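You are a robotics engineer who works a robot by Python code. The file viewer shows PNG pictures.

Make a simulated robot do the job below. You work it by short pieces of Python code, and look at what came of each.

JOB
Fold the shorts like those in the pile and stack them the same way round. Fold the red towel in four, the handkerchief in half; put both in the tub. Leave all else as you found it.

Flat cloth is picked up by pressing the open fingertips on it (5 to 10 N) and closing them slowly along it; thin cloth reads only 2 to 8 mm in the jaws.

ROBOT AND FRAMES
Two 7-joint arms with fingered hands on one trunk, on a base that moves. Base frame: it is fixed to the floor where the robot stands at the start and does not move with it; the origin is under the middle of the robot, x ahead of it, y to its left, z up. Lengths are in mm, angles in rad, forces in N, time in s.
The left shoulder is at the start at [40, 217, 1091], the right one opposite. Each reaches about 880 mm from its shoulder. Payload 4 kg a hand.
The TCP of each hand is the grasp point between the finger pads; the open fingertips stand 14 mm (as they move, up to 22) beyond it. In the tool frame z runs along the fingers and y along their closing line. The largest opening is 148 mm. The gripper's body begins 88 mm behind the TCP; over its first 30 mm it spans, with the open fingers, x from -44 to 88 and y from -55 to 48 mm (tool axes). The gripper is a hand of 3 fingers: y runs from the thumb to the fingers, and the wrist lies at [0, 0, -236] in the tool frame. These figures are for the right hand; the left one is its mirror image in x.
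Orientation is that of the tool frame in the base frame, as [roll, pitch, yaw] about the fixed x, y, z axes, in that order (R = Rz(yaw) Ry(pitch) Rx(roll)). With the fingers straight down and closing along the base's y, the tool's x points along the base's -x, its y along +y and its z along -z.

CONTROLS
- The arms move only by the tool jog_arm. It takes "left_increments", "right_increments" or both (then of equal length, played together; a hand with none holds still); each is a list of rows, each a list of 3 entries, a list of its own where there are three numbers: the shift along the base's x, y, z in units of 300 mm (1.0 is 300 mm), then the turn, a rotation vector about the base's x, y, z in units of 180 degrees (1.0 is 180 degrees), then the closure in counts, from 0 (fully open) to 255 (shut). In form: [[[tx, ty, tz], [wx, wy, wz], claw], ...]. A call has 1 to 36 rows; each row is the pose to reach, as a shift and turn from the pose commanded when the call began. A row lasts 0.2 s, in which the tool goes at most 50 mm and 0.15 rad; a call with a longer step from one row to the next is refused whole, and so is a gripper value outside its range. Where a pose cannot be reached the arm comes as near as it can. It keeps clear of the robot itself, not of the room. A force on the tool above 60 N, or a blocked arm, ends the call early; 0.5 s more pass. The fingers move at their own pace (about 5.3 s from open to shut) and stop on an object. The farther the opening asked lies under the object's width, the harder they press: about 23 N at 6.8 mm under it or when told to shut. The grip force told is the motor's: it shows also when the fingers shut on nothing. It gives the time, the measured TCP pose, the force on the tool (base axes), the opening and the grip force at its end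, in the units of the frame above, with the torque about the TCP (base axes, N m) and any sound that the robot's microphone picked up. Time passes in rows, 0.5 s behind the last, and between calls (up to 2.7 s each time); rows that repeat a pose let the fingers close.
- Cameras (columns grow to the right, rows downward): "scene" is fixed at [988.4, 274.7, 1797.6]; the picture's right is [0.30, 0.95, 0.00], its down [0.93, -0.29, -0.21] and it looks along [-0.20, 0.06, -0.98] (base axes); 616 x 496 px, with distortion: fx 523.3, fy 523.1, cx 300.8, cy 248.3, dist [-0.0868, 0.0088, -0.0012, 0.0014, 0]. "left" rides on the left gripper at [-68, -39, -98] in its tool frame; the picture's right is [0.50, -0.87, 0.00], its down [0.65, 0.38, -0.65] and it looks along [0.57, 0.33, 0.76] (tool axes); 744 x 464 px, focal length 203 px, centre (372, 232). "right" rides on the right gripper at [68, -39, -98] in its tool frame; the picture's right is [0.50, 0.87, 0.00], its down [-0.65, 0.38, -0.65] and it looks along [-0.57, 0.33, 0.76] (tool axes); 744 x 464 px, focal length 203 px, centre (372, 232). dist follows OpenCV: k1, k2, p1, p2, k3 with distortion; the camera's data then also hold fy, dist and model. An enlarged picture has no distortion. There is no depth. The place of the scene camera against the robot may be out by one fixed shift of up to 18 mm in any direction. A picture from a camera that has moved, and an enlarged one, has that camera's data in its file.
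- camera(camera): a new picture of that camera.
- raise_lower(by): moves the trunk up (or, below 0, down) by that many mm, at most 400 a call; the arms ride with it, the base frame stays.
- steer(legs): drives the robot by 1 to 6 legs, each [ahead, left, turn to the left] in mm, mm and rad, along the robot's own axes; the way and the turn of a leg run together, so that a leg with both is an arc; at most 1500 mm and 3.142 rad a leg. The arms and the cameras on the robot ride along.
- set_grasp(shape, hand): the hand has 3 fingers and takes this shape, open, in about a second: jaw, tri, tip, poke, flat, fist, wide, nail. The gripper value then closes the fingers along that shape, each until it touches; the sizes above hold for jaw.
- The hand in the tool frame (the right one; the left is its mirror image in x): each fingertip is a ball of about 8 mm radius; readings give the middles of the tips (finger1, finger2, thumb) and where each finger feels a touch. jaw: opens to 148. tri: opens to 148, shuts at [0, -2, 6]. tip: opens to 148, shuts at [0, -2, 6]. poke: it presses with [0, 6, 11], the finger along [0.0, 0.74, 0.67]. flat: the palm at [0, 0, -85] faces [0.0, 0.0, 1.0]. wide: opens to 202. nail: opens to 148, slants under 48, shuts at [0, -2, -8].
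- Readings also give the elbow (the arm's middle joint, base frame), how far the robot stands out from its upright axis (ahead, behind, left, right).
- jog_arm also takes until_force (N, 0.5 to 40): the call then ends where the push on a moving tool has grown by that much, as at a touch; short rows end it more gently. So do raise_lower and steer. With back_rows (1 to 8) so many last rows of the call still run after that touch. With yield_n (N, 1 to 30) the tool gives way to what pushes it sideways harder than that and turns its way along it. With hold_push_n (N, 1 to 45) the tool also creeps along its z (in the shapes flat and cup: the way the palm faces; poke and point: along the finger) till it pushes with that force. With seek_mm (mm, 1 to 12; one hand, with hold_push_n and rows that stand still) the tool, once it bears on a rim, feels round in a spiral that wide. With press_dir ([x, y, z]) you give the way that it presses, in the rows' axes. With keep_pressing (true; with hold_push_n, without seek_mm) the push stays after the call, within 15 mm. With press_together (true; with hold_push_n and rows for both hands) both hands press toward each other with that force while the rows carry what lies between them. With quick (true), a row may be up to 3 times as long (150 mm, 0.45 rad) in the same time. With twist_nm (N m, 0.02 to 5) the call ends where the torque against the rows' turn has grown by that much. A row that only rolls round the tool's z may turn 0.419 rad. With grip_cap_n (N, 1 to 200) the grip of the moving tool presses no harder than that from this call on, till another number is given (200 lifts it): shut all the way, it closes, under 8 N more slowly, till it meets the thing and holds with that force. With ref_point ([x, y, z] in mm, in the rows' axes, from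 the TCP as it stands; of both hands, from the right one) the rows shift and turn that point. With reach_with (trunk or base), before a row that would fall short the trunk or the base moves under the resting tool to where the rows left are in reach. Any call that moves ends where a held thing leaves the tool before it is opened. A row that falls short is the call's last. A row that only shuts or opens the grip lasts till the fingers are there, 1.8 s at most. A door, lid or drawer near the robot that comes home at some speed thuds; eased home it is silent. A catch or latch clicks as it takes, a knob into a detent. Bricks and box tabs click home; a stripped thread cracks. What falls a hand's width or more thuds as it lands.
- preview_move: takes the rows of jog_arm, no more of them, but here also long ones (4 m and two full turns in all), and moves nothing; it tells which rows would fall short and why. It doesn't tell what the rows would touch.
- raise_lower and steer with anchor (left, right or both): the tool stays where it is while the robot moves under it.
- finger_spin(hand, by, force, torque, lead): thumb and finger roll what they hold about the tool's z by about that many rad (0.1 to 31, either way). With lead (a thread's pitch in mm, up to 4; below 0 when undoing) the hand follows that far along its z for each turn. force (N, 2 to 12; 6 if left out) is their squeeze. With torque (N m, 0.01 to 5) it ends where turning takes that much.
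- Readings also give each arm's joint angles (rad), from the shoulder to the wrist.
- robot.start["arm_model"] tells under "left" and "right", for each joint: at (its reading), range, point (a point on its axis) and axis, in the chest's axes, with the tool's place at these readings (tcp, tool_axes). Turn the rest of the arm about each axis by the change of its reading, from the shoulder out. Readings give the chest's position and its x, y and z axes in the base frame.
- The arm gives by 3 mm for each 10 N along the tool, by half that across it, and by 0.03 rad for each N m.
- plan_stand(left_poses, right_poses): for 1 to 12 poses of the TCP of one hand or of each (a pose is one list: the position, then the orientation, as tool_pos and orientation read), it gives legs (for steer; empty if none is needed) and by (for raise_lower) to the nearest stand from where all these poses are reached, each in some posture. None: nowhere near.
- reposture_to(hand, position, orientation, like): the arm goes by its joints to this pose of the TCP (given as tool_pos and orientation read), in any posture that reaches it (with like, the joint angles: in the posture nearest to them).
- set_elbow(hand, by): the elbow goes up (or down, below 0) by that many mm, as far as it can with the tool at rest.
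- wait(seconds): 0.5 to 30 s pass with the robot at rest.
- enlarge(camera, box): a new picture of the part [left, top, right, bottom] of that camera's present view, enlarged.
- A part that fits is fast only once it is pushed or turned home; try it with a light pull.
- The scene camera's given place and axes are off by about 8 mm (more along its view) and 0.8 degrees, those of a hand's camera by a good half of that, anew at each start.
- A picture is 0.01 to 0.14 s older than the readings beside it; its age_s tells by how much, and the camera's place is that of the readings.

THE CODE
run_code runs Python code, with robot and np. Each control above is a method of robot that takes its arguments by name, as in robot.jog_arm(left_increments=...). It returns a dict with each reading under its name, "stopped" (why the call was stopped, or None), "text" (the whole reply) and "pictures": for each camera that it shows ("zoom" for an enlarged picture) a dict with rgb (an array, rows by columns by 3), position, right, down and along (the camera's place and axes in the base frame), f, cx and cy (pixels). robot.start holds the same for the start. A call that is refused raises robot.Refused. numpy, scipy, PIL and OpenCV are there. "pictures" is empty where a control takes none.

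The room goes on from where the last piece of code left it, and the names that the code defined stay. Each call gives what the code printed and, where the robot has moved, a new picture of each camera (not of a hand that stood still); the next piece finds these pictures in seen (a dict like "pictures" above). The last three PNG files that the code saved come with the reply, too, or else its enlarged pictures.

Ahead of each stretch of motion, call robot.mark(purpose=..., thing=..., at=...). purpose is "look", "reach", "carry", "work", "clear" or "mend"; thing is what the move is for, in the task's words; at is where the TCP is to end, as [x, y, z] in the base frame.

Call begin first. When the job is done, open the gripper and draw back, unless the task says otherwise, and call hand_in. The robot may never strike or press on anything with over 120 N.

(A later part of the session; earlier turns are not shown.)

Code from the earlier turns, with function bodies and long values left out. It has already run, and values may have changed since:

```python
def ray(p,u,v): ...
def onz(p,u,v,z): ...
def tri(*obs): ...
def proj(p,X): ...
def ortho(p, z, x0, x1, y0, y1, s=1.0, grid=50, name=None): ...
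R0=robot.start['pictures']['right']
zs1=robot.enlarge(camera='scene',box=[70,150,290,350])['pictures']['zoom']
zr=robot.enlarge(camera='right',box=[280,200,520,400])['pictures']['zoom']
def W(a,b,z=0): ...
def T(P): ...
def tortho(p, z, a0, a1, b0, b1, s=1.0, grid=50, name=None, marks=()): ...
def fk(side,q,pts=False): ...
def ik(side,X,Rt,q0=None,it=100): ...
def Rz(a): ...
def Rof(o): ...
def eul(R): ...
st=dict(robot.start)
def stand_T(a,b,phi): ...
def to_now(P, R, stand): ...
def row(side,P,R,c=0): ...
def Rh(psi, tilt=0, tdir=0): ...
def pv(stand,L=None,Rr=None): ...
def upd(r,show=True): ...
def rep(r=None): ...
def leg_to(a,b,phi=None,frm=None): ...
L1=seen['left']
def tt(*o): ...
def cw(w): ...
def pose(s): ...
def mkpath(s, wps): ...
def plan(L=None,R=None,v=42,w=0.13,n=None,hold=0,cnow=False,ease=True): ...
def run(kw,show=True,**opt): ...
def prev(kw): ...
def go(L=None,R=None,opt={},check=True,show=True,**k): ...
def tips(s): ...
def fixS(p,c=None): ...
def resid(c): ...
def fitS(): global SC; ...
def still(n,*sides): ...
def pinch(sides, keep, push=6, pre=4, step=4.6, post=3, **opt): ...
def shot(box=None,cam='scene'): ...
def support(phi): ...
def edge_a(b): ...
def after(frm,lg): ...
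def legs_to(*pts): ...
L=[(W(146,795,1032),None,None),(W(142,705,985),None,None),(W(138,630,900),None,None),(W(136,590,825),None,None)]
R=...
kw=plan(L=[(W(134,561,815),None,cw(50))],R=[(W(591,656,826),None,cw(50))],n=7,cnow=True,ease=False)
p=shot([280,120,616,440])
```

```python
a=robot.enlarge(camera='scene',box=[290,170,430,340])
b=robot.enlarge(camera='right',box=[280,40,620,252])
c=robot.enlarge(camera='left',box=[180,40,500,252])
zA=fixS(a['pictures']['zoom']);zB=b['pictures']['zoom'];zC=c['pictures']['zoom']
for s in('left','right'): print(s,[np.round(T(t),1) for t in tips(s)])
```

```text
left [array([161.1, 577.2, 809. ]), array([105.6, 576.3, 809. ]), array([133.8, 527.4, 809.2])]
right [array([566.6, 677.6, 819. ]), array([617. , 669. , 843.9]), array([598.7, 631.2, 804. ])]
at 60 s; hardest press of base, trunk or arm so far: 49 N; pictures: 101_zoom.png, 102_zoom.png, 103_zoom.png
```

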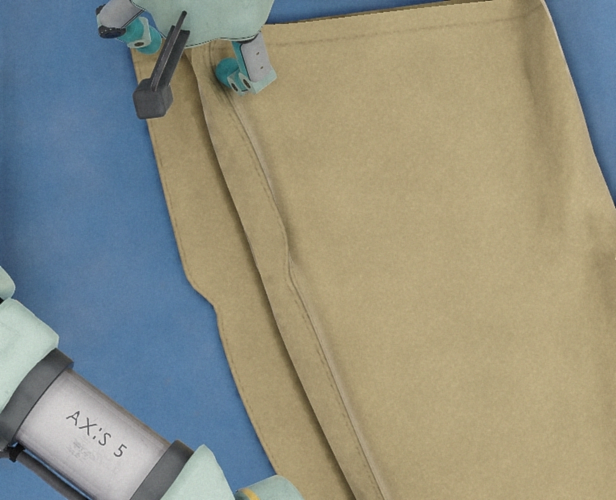

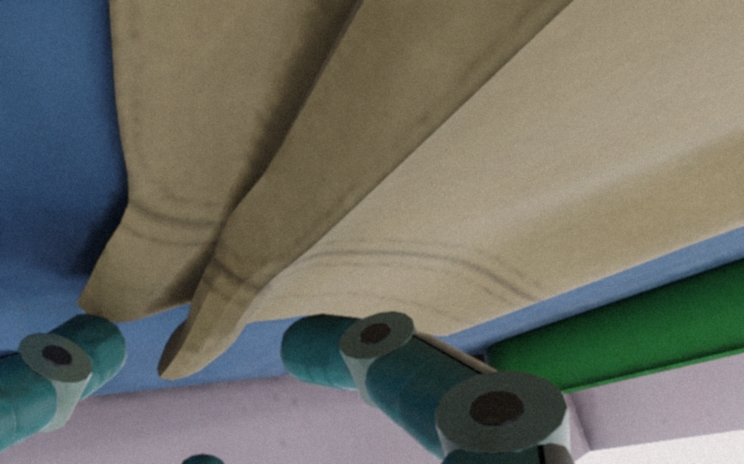

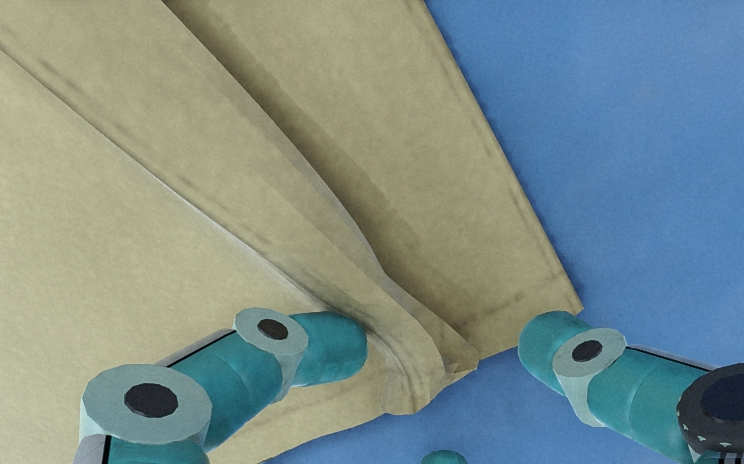

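```python
robot.mark(purpose='work',thing='shorts',at=list(W(150,490,815)))
L=[(W(150,535,815),Rh(0,10,-90),None),(W(155,492,815),Rh(0,22,-90),None)]
R=[(W(582,625,822),Rh(0,42,45),None),(W(578,588,818),Rh(0,38,40),None)]
r=go(L=L,R=R,v=10,w=0.06)
p=shot([280,120,616,440])
tortho(p,786,50,700,450,1000,s=1.3,grid=50,name='o1.png')
for s in('left','right'): print(s,[np.round(T(t),1) for t in tips(s)])
```

```text
preview 10 rows: every row is in reach
t 63.0 stopped None | base a,b,phi [-275.5  467.2   44.9] chest z 1090.3
  left T [154.6 492.4 815.4] F [-0.2, 0.5, -1.5] w 49.4 g 0.1 q [ 1.37 -0.36 -1.52  1.27 -2.01  1.6  -1.23]
  right T [578.5 588.2 818.5] F [-0.3, 0.5, 0.1] w 49.1 g 0.0 q [ 1.19  0.95 -1.13  1.09 -2.24  1.08  2.19]
  > left joints allow a turn about the tool's z of: [1.745, -2.618]
  > right joints allow a turn about the tool's z of: [0.873, -5.236]
  > hardest press of base, trunk or arm so far: 49 N
  > stops so far: 2
left [array([182.3, 505.5, 803.9]), array([126.8, 504.7, 804.2]), array([154.9, 459.3, 822.5])]
right [array([554.6, 609.3, 808. ]), array([604.8, 603.1, 834. ]), array([585. , 560. , 800.7])]
at 63 s; hardest press of base, trunk or arm so far: 49 N; pictures: scene, right, left, o1.png
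```

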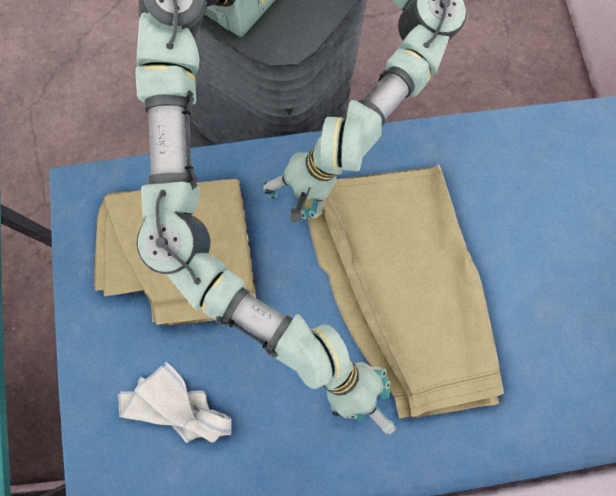

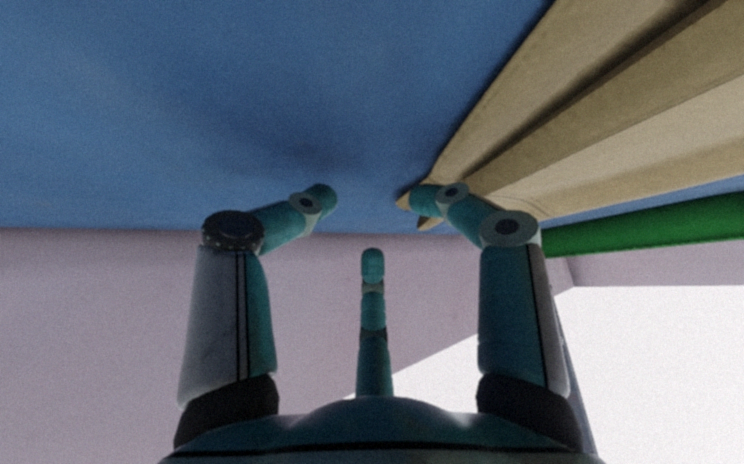

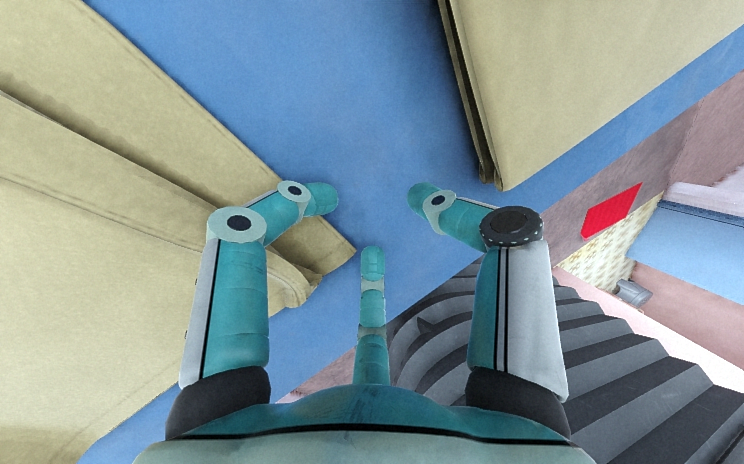

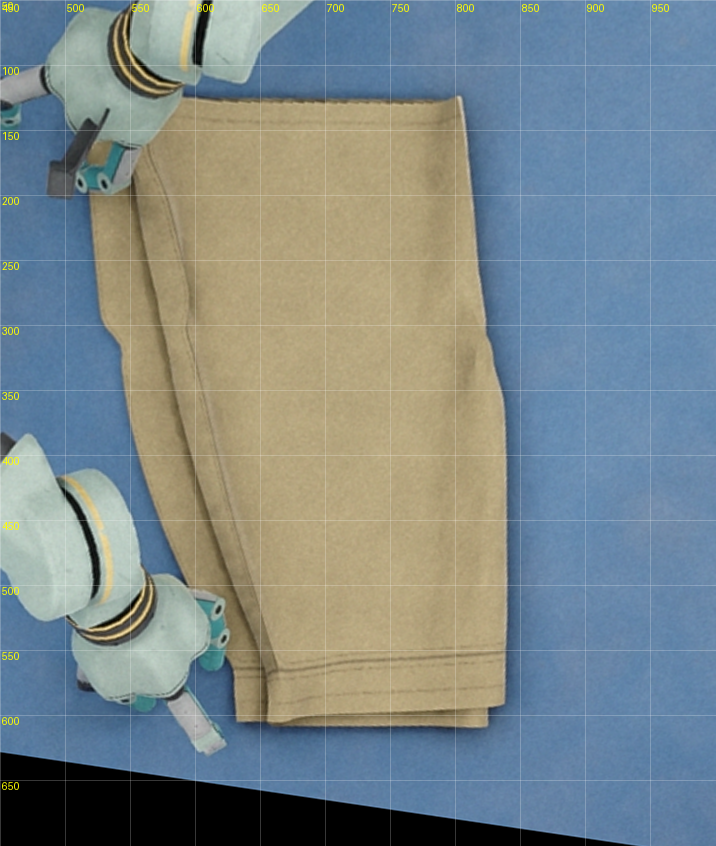

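```python
a=robot.enlarge(camera='left',box=[240,215,380,325])
b=robot.enlarge(camera='right',box=[380,130,580,255])
c=robot.enlarge(camera='scene',box=[380,330,510,435])
```

```text
at 63 s; hardest press of base, trunk or arm so far: 49 N; pictures: 108_zoom.png, 109_zoom.png, 110_zoom.png
```

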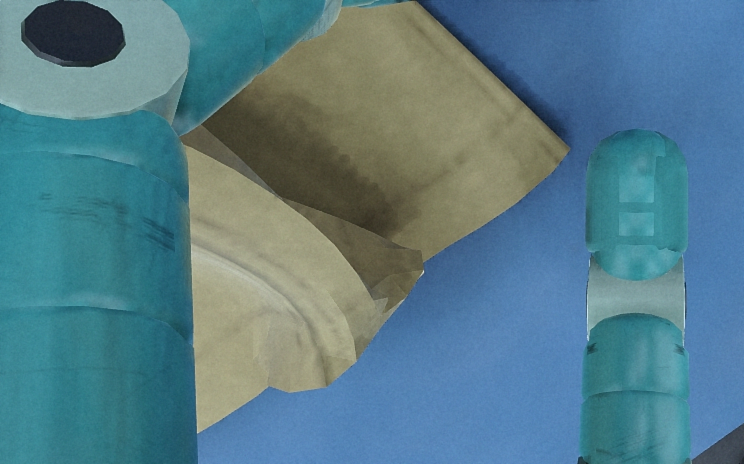

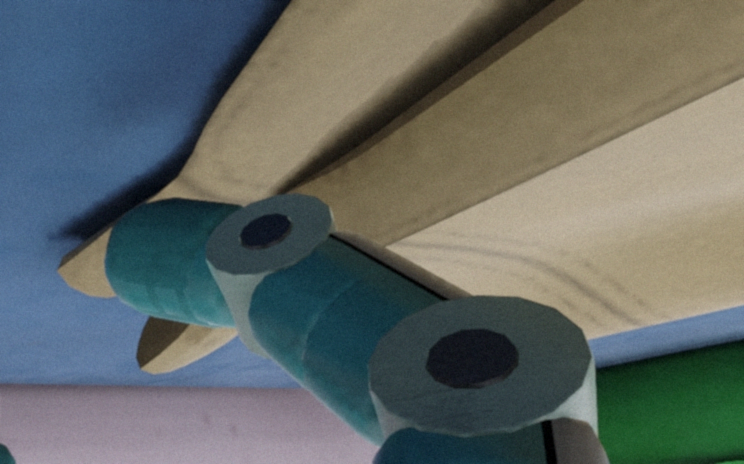

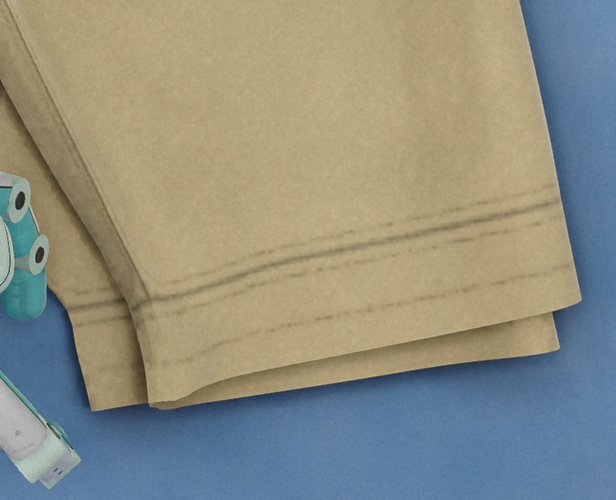

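```python
zl=a['pictures']['zoom'];zr_=b['pictures']['zoom'];zs_=fixS(c['pictures']['zoom'])
print('flap waist corner',tt((zr_,142,368),(zs_,150,403)))
print('lower waist corner',tt((zr_,60,270),(zs_,92,410)))
print('flap band',tt((zB,262,288),(zs_,152,298)))
print('lower hem corner',tt((zl,570,150),(zC,583,308)))
print('flap hem',tt((zl,423,270),(zC,478,368)),tt((zl,270,387),(zC,385,413)),tt((zl,328,386),(zC,420,412)))
print('lower band',tt((zB,128,203),(zs_,72,306)))
a2=robot.enlarge(camera='right',box=[480,0,744,200])
b2=robot.enlarge(camera='left',box=[0,280,260,464])
c2=robot.enlarge(camera='scene',box=[400,155,510,290])
```

```text
flap waist corner (array([601.6, 651.1, 814. ]), array([0.5, 0.5]))
lower waist corner (array([604. , 631.9, 790.5]), array([0.6, 0.6]))
flap band (array([563.4, 661.1, 804.8]), array([0.4, 0.4]))
lower hem corner (array([123.9, 513.7, 785.4]), array([0.1, 0.1]))
flap hem (array([118.2, 553.3, 781.4]), array([0.3, 0.3])) (array([117. , 594.2, 780.5]), array([0.2, 0.2])) (array([125.8, 572. , 802.4]), array([0.3, 0.3]))
lower band (array([564.2, 630.8, 786.7]), array([0.8, 0.8]))
at 63 s; hardest press of base, trunk or arm so far: 49 N; pictures: 111_zoom.png, 112_zoom.png, 113_zoom.png
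```

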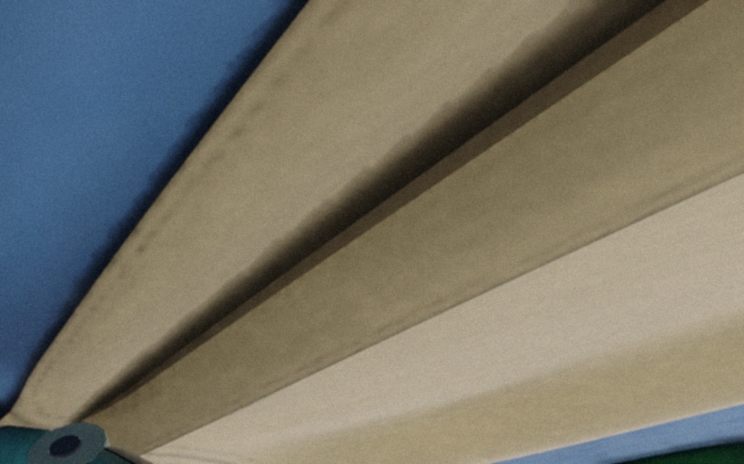

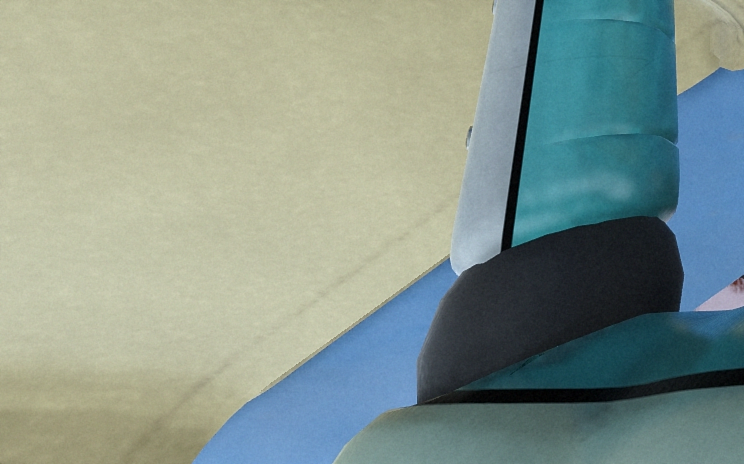

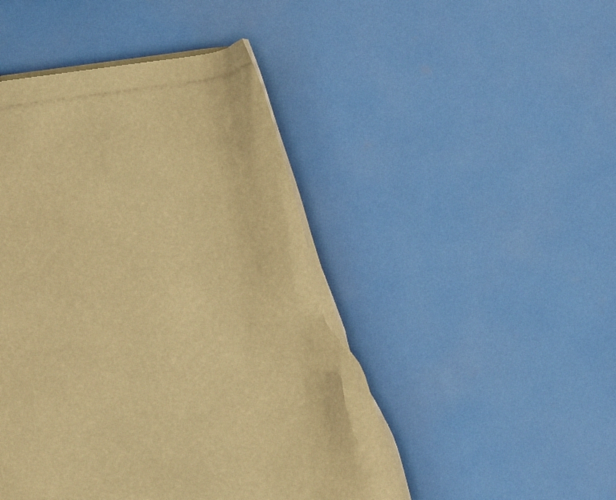

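```python
robot.mark(purpose='mend',thing='shorts',at=list(W(430,565,800)))
L=[(W(165,530,848),Rh(0,20,-90),None),(W(180,595,840),Rh(0,20,-90),None),(W(183,603,806),Rh(0,20,-90),None)]
R=[(W(520,615,860),Rh(0,20,40),None),(W(435,685,845),Rh(0,3,40),None),(W(430,690,801),Rh(0),None)]
r=go(L=L,R=R,v=28)
L=[(W(183,500,805),Rh(0,22,-90),None)]
R=[(W(430,560,800),Rh(0),None)]
r=go(L=L,R=R,v=9)
p=shot([280,120,616,440])
tortho(p,786,50,700,450,1000,s=1.3,grid=50,name='o1.png')
```

```text
preview 11 rows: every row is in reach
t 65.8 stopped None | base a,b,phi [-275.5  467.2   44.9] chest z 1090.4
  left T [183.9 603.1 805.8] F [-0.5, 0.7, -0.2] w 49.4 g 0.0 q [ 1.42 -0.26 -1.56  1.08 -1.91  1.64 -1.54]
  right T [430.  690.4 801.3] F [0.5, -0.2, 0.5] w 49.1 g 0.1 q [ 1.46  0.5  -1.47  0.72 -2.26  1.84  1.98]
  > left joints allow a turn about the tool's z of: [1.396, -4.887]
  > right joints allow a turn about the tool's z of: [1.047, -5.061]
  > hardest press of base, trunk or arm so far: 49 N
  > stops so far: 2
preview 16 rows: left hand would fall short: row 15, 16 (row 15: joint 2 at its end (1 is at the shoulder); short by 7.0 mm and 0.017 rad; no clear posture reaches the last pose from here; it does with the base -71.0 mm ahead and -71.0 to the left; it does with the tool turned by [-0.262, 0.035, 0.0] rad about the base axes; with reach_with the robot looks for a place from which the rows are in reach)
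Traceback (most recent call last):
  File "code39", line 8, in <module>
    r=go(L=L,R=R,v=9)
  File "code16", line 42, in go
    if check and not prev(kw): raise RuntimeError('not in reach')
                               ^^^^^^^^^^^^^^^^^^^^^^^^^^^^^^^^^^
RuntimeError: not in reach
at 66 s; hardest press of base, trunk or arm so far: 49 N; pictures: scene, right, left
```

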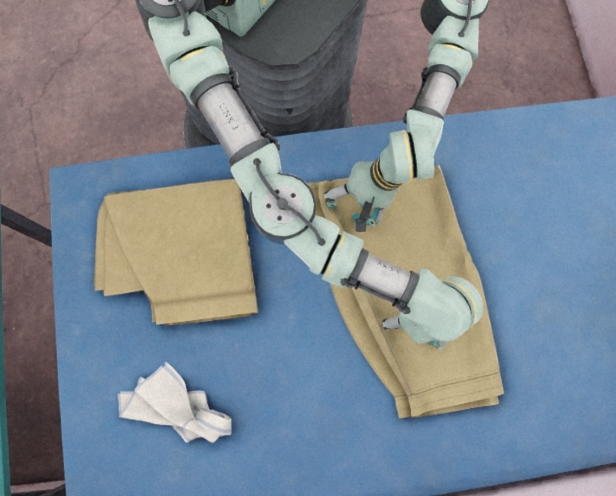

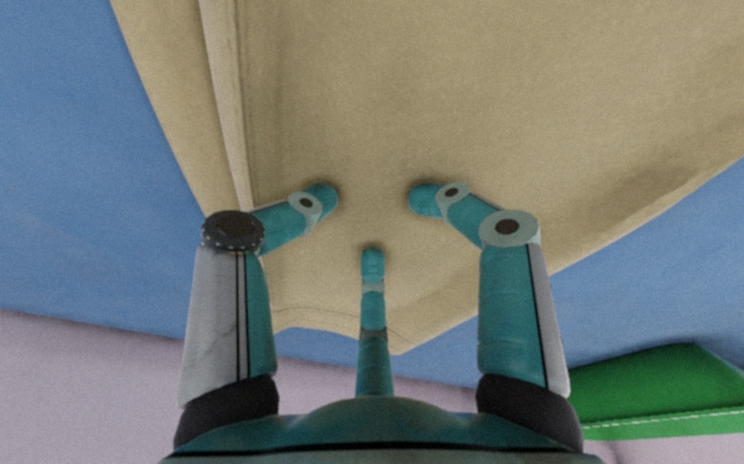

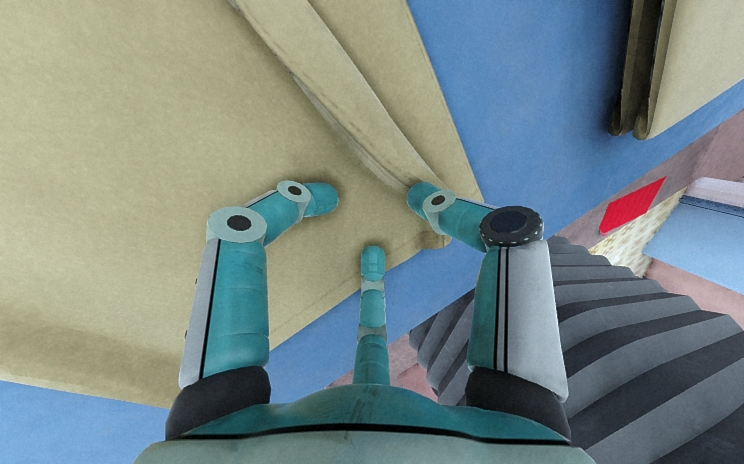

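```python
r=go(L=[(W(183,548,805),Rh(0,23,-90),None)],R=[(W(430,635,800),Rh(0),None)],v=9)
p=shot([280,120,616,440])
tortho(p,786,50,700,450,1000,s=1.3,grid=50,name='o1.png')
```

```text
preview 8 rows: every row is in reach
t 68.0 stopped None | base a,b,phi [-275.5  467.2   44.9] chest z 1089.2
  left T [182.8 547.9 805.9] F [-0.1, 1.9, 0.4] w 49.1 g 0.1 q [ 1.38 -0.33 -1.52  1.11 -1.95  1.61 -1.44]
  right T [429.4 634.9 800.2] F [0.3, 0.5, 1.2] w 50.2 g 0.0 q [ 1.44  0.7  -1.47  0.99 -2.26  1.86  2.06]
  > left joints allow a turn about the tool's z of: [1.571, -4.014]
  > right joints allow a turn about the tool's z of: [1.047, -5.061]
  > hardest press of base, trunk or arm so far: 49 N
  > stops so far: 2
at 68 s; hardest press of base, trunk or arm so far: 49 N; pictures: scene, right, left, o1.png
```

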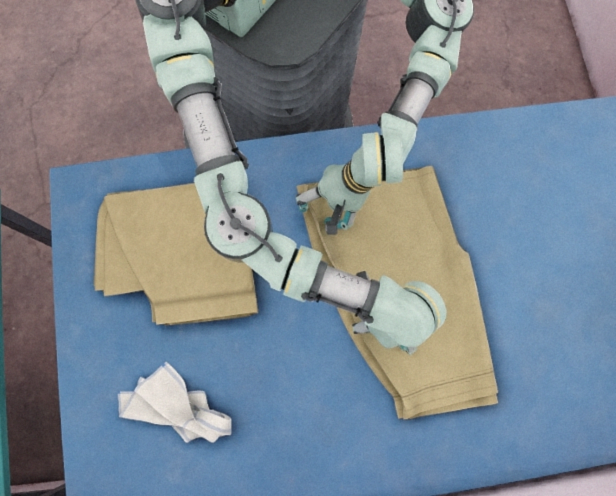

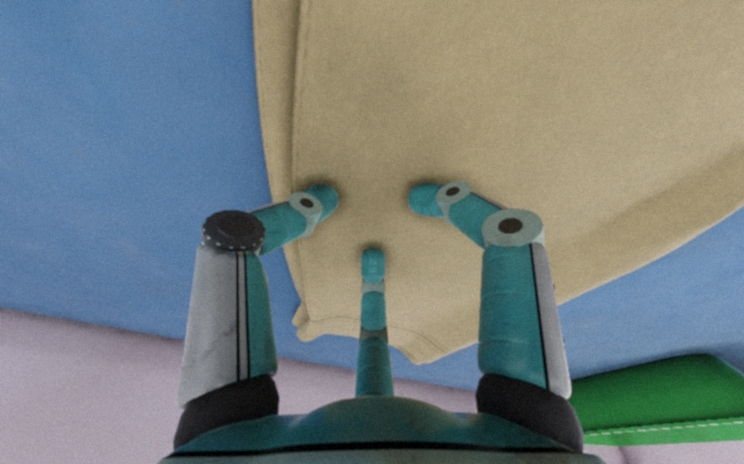

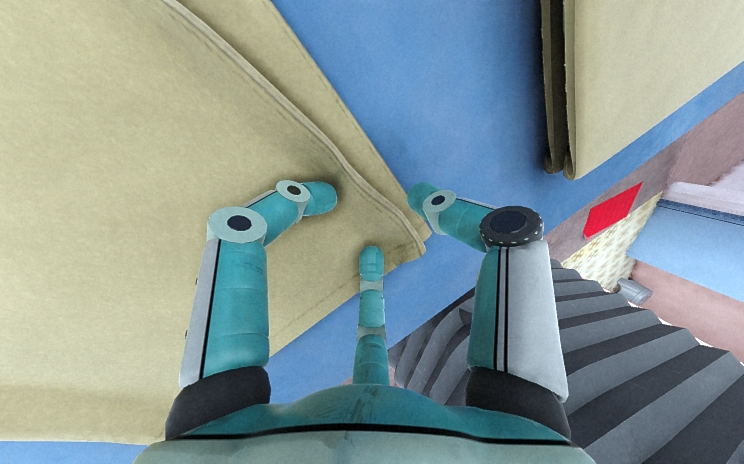

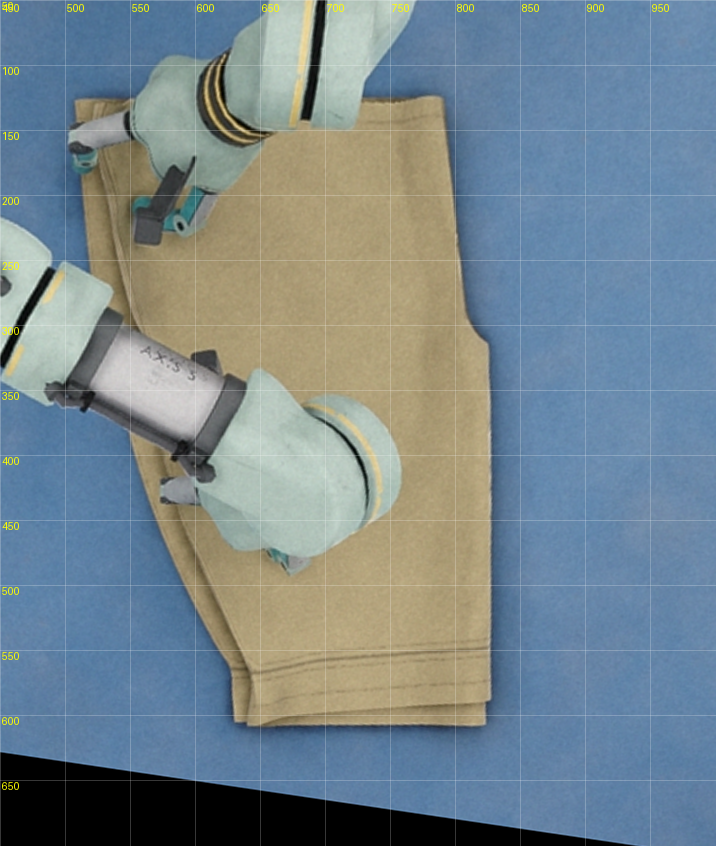

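```python
r=go(L=[(W(183,540,805),None,None)],R=[(W(430,627,800),None,None)],v=6,check=False,show=False)
def relpose(stand_from,P,R):
    # pose P,R meant for stand_from, as it is now with the arm in the same posture
    return to_now(P,R,stand_from)
F=stand_T(-222,683,0)
robot.mark(purpose='reach',thing='shorts',at=list(W(348,812,800)))
Lp,Lr=relpose(F,W(348,812,900),Rh(0));Rp,Rr=relpose(F,W(348,552,900),Rh(105))
print(T(Lp),T(Rp))
L=[(W(181,545,850),Rh(0,18,-90),None),(W(130,740,900),Rh(22,5,-90),None),(Lp,Lr,cw(55))]
R=[(W(428,629,845),Rh(5),None),(W(340,690,900),Rh(75),None),(Rp,Rr,cw(55))]
r=go(L=L,R=R,v=42,w=0.135)
p=shot([280,120,616,440]);pS=p
tortho(p,787,50,700,450,1000,s=1.3,grid=50,name='o1.png')
```

```text
[ 37.159 960.893 900.   ] [220.69 776.73 900.  ]
preview 22 rows: every row is in reach
t 74.9 stopped None | base a,b,phi [-275.5  467.2   44.9] chest z 1091.4
  left T [ 37.5 959.9 899.7] F [0.0, -0.2, -0.3] w 53.8 g 0.1 q [ 1.72  0.43 -1.67  1.41 -2.04  1.88 -1.2 ]
  right T [220.4 776.8 900.6] F [0.5, -0.7, 0.3] w 55.6 g 0.0 q [ 1.74  0.43 -1.71  1.41 -2.    1.85  0.12]
  > left joints allow a turn about the tool's z of: [1.745, -4.538]
  > right joints allow a turn about the tool's z of: [3.316, -3.142]
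  > hardest press of base, trunk or arm so far: 49 N
  > stops so far: 2
at 75 s; hardest press of base, trunk or arm so far: 49 N; pictures: scene, right, left, o1.png
```

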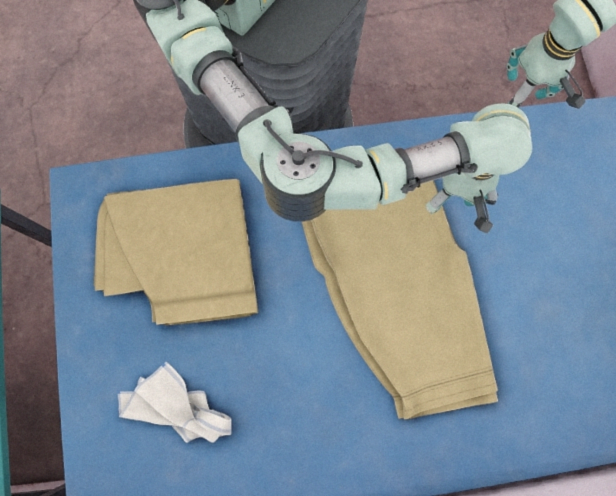

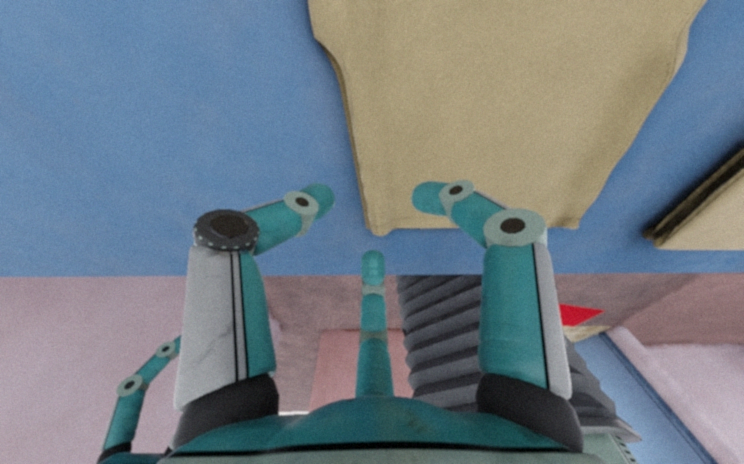

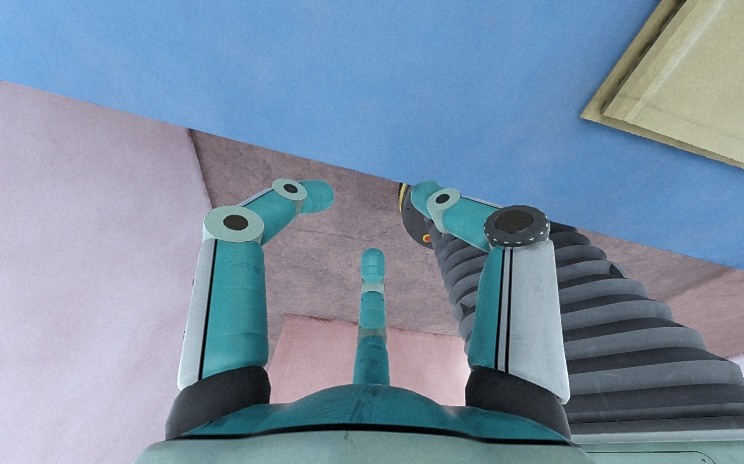

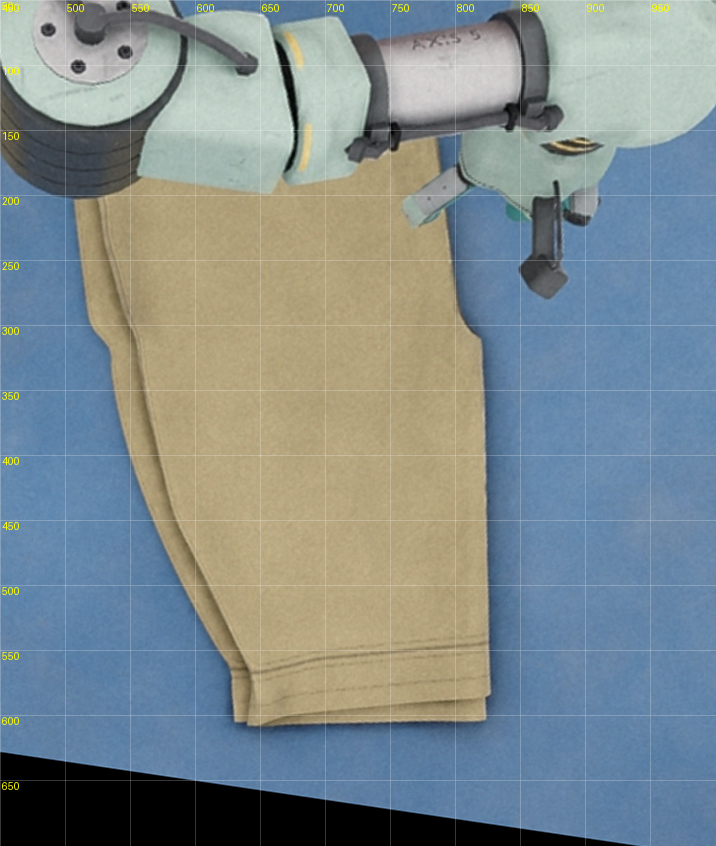

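```python
lg=legs_to((-224,683,0))
r=upd(robot.steer(legs=lg))
r=go(L=[(W(348,813,855),Rh(0),None),(W(348,813,815),Rh(0),None)],R=[(W(348,544,860),Rh(165),None),(W(348,543,815),Rh(180),None)],v=25)
for s in('left','right'): print(s,[np.round(T(t),1) for t in tips(s)])
```

```text
leg [133.43 184.49  -0.78] clearance [30. 32. 34. 36. 37. 39. 40. 41. 41. 42.]
t 77.5 stopped None | base a,b,phi [-226.3  687.8    0.6] chest z 1091.4
  left T [339.7 818.6 900.7] F [-0.4, 0.2, -0.7] w 53.8 g 0.0 q [ 1.72  0.43 -1.67  1.41 -2.04  1.88 -1.2 ]
  right T [342.4 559.4 901.1] F [0.4, 0.5, 0.5] w 55.6 g 0.0 q [ 1.74  0.43 -1.71  1.41 -2.    1.85  0.12]
  > hardest press of base, trunk or arm so far: 49 N
  > stops so far: 2
preview 12 rows: every row is in reach
t 80.4 stopped None | base a,b,phi [-226.3  687.9    0.6] chest z 1091.4
  left T [348.6 813.8 813.9] F [0.2, 0.1, -0.3] w 53.8 g 0.1 q [ 1.56  0.4  -1.69  1.36 -2.09  1.74 -1.15]
  right T [348.5 543.5 814.6] F [-0.4, -0.2, 0.8] w 55.6 g 0.0 q [ 1.66  0.44 -1.86  1.39 -1.93  1.61 -1.11]
  > left joints allow a turn about the tool's z of: [1.92, -4.538]
  > right joints allow a turn about the tool's z of: [4.538, -1.92]
  > hardest press of base, trunk or arm so far: 49 N
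  > stops so far: 2
left [array([379.4, 831. , 808.4]), array([317.5, 831.1, 807.5]), array([348. , 776.6, 808.3])]
right [array([379.4, 526.5, 807.9]), array([317.5, 524.7, 808.1]), array([349.8, 578.4, 808.1])]
at 80 s; hardest press of base, trunk or arm so far: 49 N; pictures: scene, right, left
```

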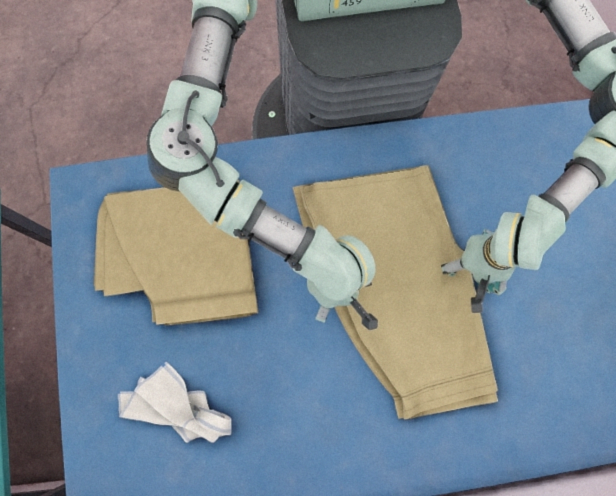

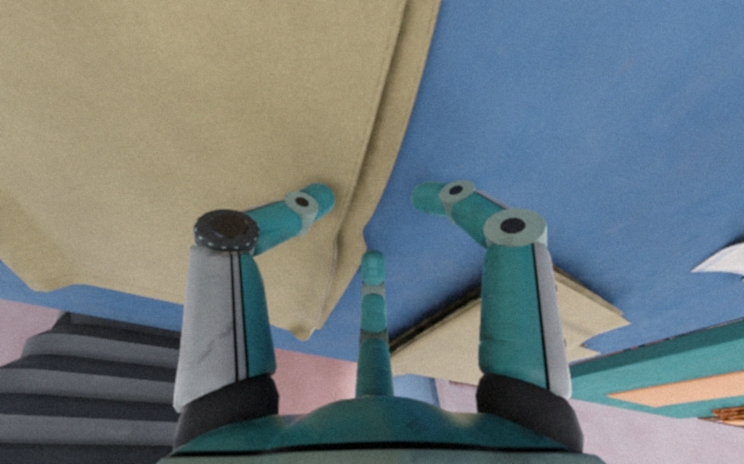

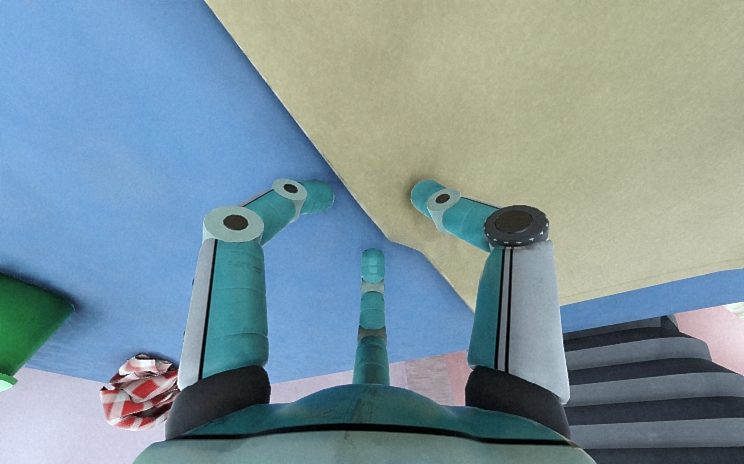

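```python
print(T(onz(seen['right'],364,238,786)),T(onz(seen['left'],386,240,795)))
robot.mark(purpose='work',thing='shorts',at=list(W(348,790,795)))
r=pinch(['left','right'],0.7,push=7,pre=11)
print(st['left_fingertips'],st['right_fingertips'])
```

```text
[311.984 530.955 786.   ] [316.561 818.042 795.   ]
t 86.1 stopped None | base a,b,phi [-226.3  688.     0.6] chest z 1091.5
  left T [349.3 796.  795.1] F [-0.1, 2.5, 8.0] w 15.9 g 23.4 q [ 1.53  0.36 -1.69  1.32 -2.1   1.71 -1.13]
  right T [349.2 562.7 794.3] F [-0.1, -2.3, 6.8] w 18.7 g 22.8 q [ 1.61  0.39 -1.85  1.36 -1.94  1.57 -1.08]
  > left_mean force: [0.84, 2.17, 6.6]
  > right_mean force: [-0.63, -2.57, 7.45]
  > left joints allow a turn about the tool's z of: [1.92, -4.538]
  > right joints allow a turn about the tool's z of: [4.538, -1.92]
  > hardest press of base, trunk or arm so far: 49 N
  > stops so far: 2
[[-4.9, 0.3, 4.5], [4.6, -0.4, 4.3], [-0.1, -17.2, 3.5]] [[6.1, 3.9, 0.8], [-3.8, 2.9, 0.8], [0.1, -10.7, 1.9]]
at 86 s; hardest press of base, trunk or arm so far: 49 N; pictures: scene, right, left
```

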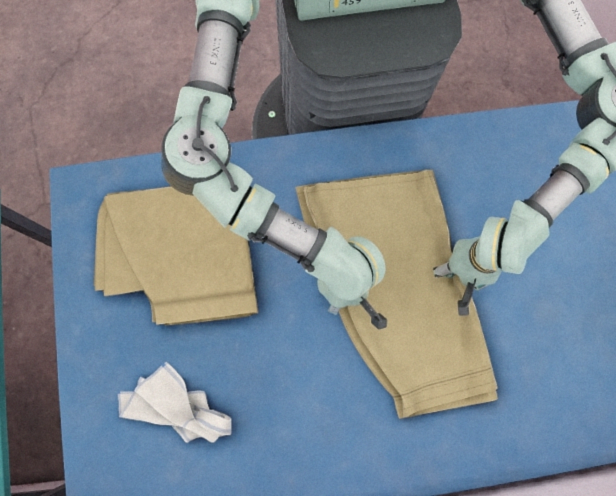

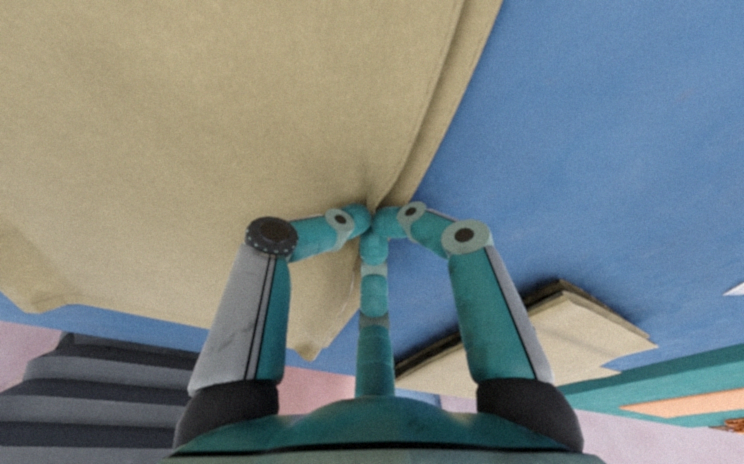

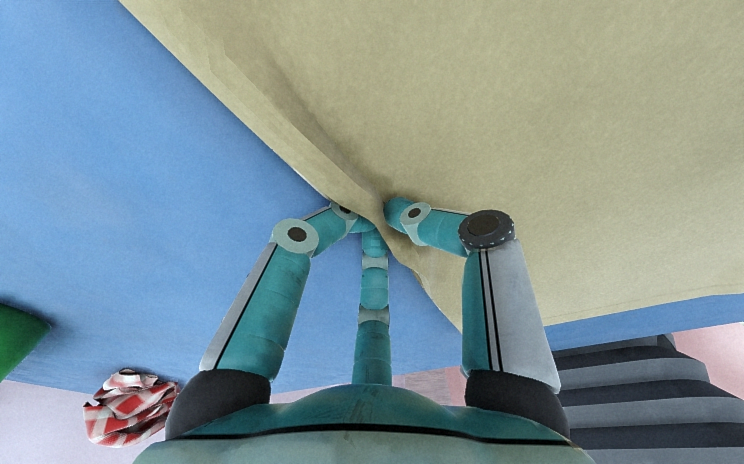

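```python
robot.mark(purpose='carry',thing='shorts',at=list(W(110,380,850)))
r=go(L=[(W(349,798,875),None,None)],R=[(W(349,559,875),None,None)],v=14,check=False)
print(st['left_fingertips'],st['right_fingertips'])
```

```text
t 88.2 stopped None | base a,b,phi [-226.3  687.9    0.6] chest z 1091.4
  left T [348.5 797.  870.8] F [-0.5, -1.2, -1.6] w 15.6 g 23.3 q [ 1.67  0.37 -1.69  1.35 -2.04  1.82 -1.17]
  right T [348.7 559.4 872.1] F [-0.2, 0.5, -0.8] w 16.9 g 22.6 q [ 1.76  0.41 -1.84  1.39 -1.88  1.69 -1.14]
  > left joints allow a turn about the tool's z of: [1.745, -4.538]
  > right joints allow a turn about the tool's z of: [4.538, -1.745]
  > hardest press of base, trunk or arm so far: 49 N
  > stops so far: 2
[[-4.9, 0.3, 4.5], [4.6, -0.4, 4.3], [-0.1, -17.2, 3.5]] [[6.1, 3.9, 0.8], [-3.6, 2.4, -0.2], [-0.5, -11.3, 2.5]]
at 88 s; hardest press of base, trunk or arm so far: 49 N; pictures: scene, right, left
```

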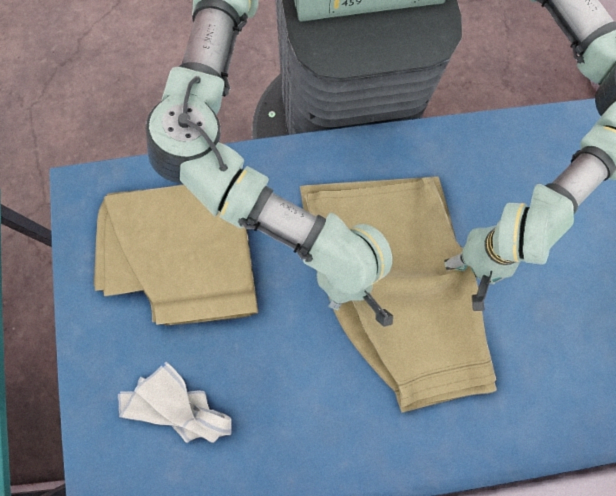

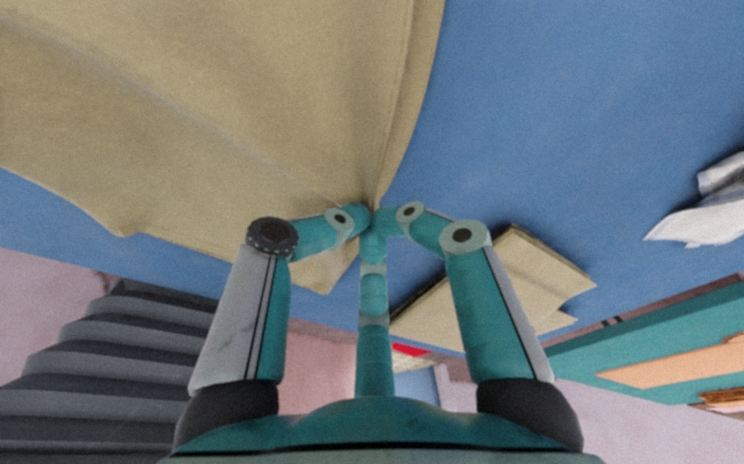

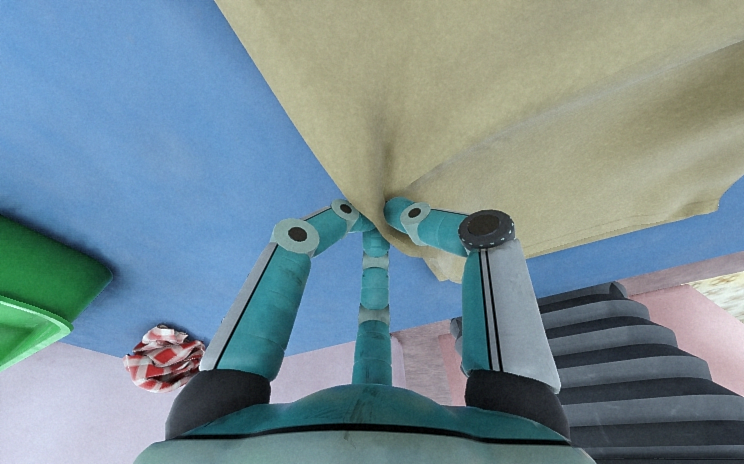

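```python
r=go(L=[(W(355,799,1125),None,None)],R=[(W(355,557,1125),None,None)],v=28)
for n,uv,z in [('foldL',(458,76),812),('foldR',(122,117),812),('waistL',(505,402),808),('waistR',(253,433),808),('hem1',(121,363),805),('hem2',(98,350),801)]:
    print(n,T(onz(fixS(zs1),*uv,z)))
print('pile top corner',tt((fixS(zs1),458,76),(zr,535,214)),tt((fixS(zs1),122,117),(zr,357,93)))
```

```text
preview 11 rows: every row is in reach
t 91.4 stopped None | base a,b,phi [-226.3  688.     0.6] chest z 1091.4
  left T [ 356.   798.3 1125.7] F [-0.6, -0.8, -2.4] w 15.6 g 23.3 q [ 2.14  0.17 -1.86  0.85 -1.86  2.28 -1.74]
  right T [ 355.3  557.  1125.2] F [-0.1, 0.3, -0.7] w 16.9 g 22.8 q [ 2.19  0.22 -1.97  0.91 -1.73  2.2  -1.72]
  > left joints allow a turn about the tool's z of: [1.222, -5.061]
  > right joints allow a turn about the tool's z of: [5.061, -1.222]
  > hardest press of base, trunk or arm so far: 49 N
  > stops so far: 2
foldL [105.905 395.062 812.   ]
foldR [101.057 123.872 812.   ]
waistL [371.596 398.567 808.   ]
waistR [366.977 204.546 808.   ]
hem1 [297.969 107.098 805.   ]
hem2 [284.48   88.562 801.   ]
pile top corner (array([105.8, 394.5, 809.4]), array([0.9, 0.9])) (array([ 99.6, 121.8, 807. ]), array([0.5, 0.5]))
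at 92 s; hardest press of base, trunk or arm so far: 49 N; pictures: scene, right, left
```

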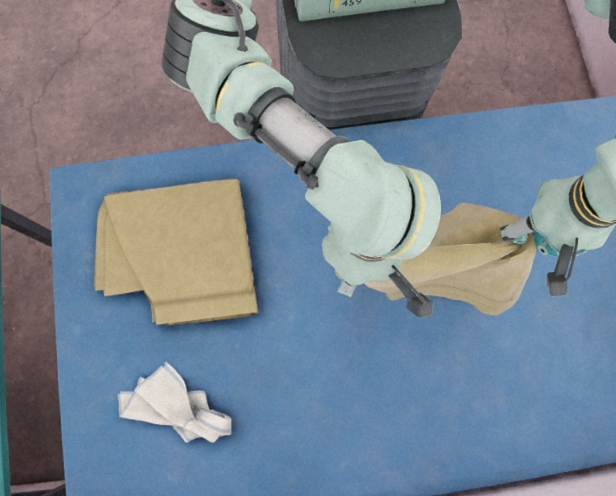

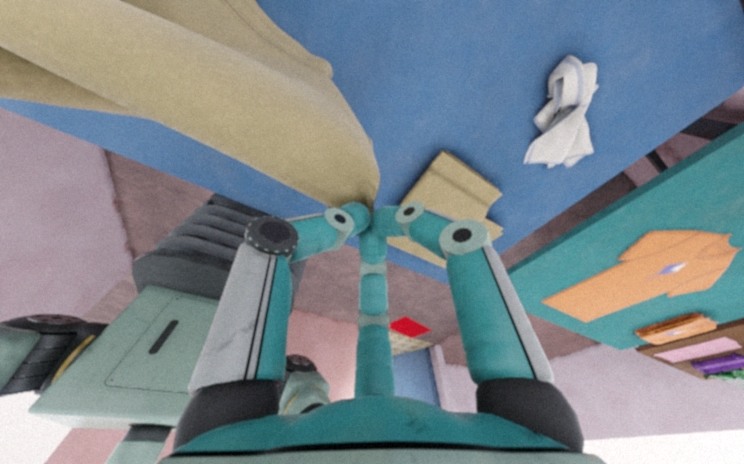

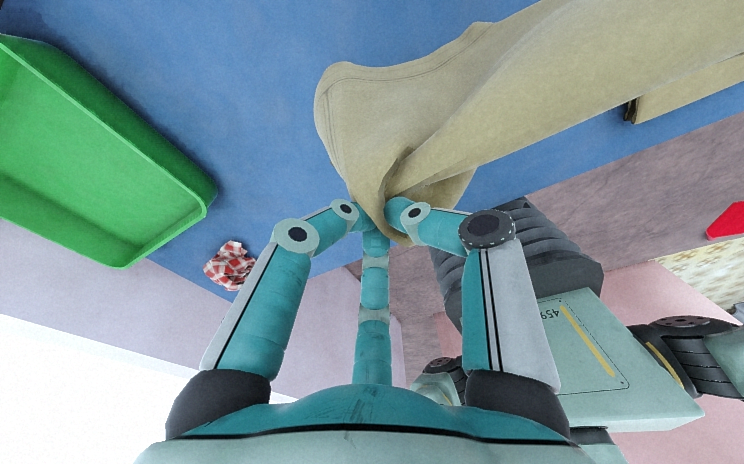

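```python
print('foot',T(onz(L1,620,62,20)),T(onz(L1,652,83,20)),T(onz(R0,375,107,20)),tt((L1,621,60),(R0,375,107)))
f1=T(onz(L1,620,62,20));print('dist to base axis',np.hypot(f1[0]+230,f1[1]-270))
a=robot.enlarge(camera='scene',box=[340,180,580,340])
```

```text
foot [34.123 41.258 20.   ] [  54.466 -147.016   20.   ] [40.693 37.811 20.   ] (array([41.6, 38.6, 13.1]), array([0.1, 0.1]))
dist to base axis 349.4056496762416
at 94 s; hardest press of base, trunk or arm so far: 49 N; pictures: 138_zoom.png
```

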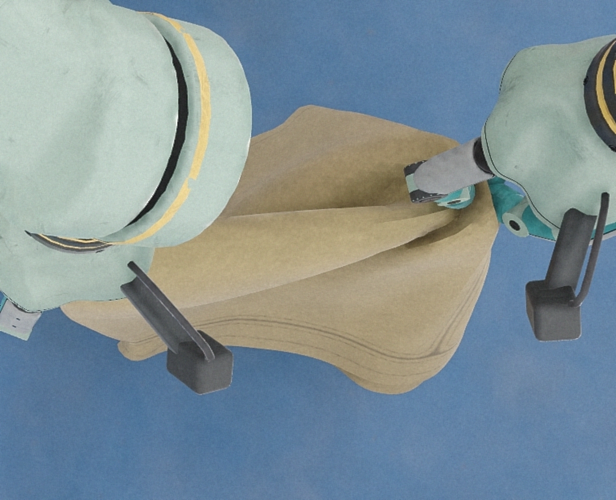

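```python
lg=legs_to((-229,688-417,None))
r=upd(robot.steer(legs=lg))
```

```text
leg [  -6.76 -416.95    0.  ] clearance [42. 42. 42. 41. 41. 41. 41. 40. 40. 40.]
t 96.8 stopped None | base a,b,phi [-230.7  278.2    0.7] chest z 1091.4
  left T [ 352.9  386.6 1125.4] F [-0.3, -0.6, -2.4] w 15.6 g 22.9 q [ 2.14  0.17 -1.86  0.85 -1.86  2.28 -1.74]
  right T [ 351.9  144.8 1125.3] F [0.0, 0.5, -0.2] w 16.9 g 23.0 q [ 2.19  0.22 -1.97  0.91 -1.73  2.2  -1.72]
  > hardest press of base, trunk or arm so far: 49 N
  > stops so far: 2
at 97 s; hardest press of base, trunk or arm so far: 49 N; pictures: scene, right, left
```

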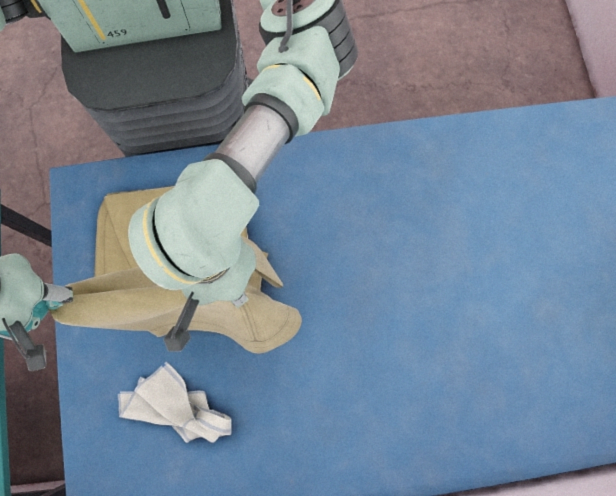

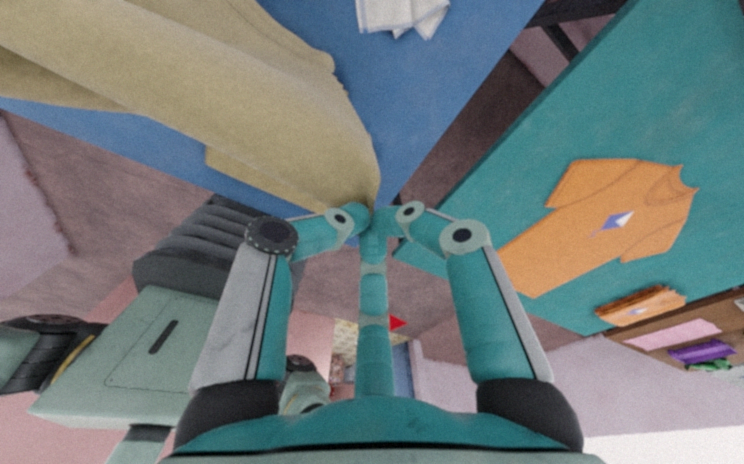

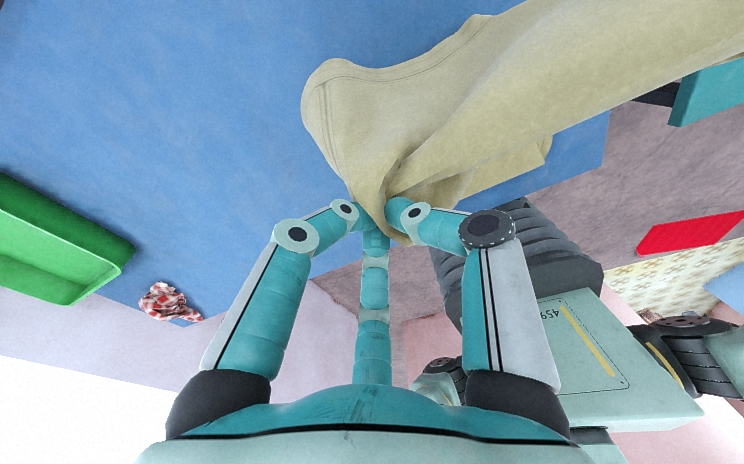

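```python
zs_=shot([160,220,330,370]);zl=shot([280,0,560,200],'left');zr_=shot([150,0,450,200],'right')
```

```text
at 100 s; hardest press of base, trunk or arm so far: 49 N; pictures: 141_zoom.png, 142_zoom.png, 143_zoom.png
```

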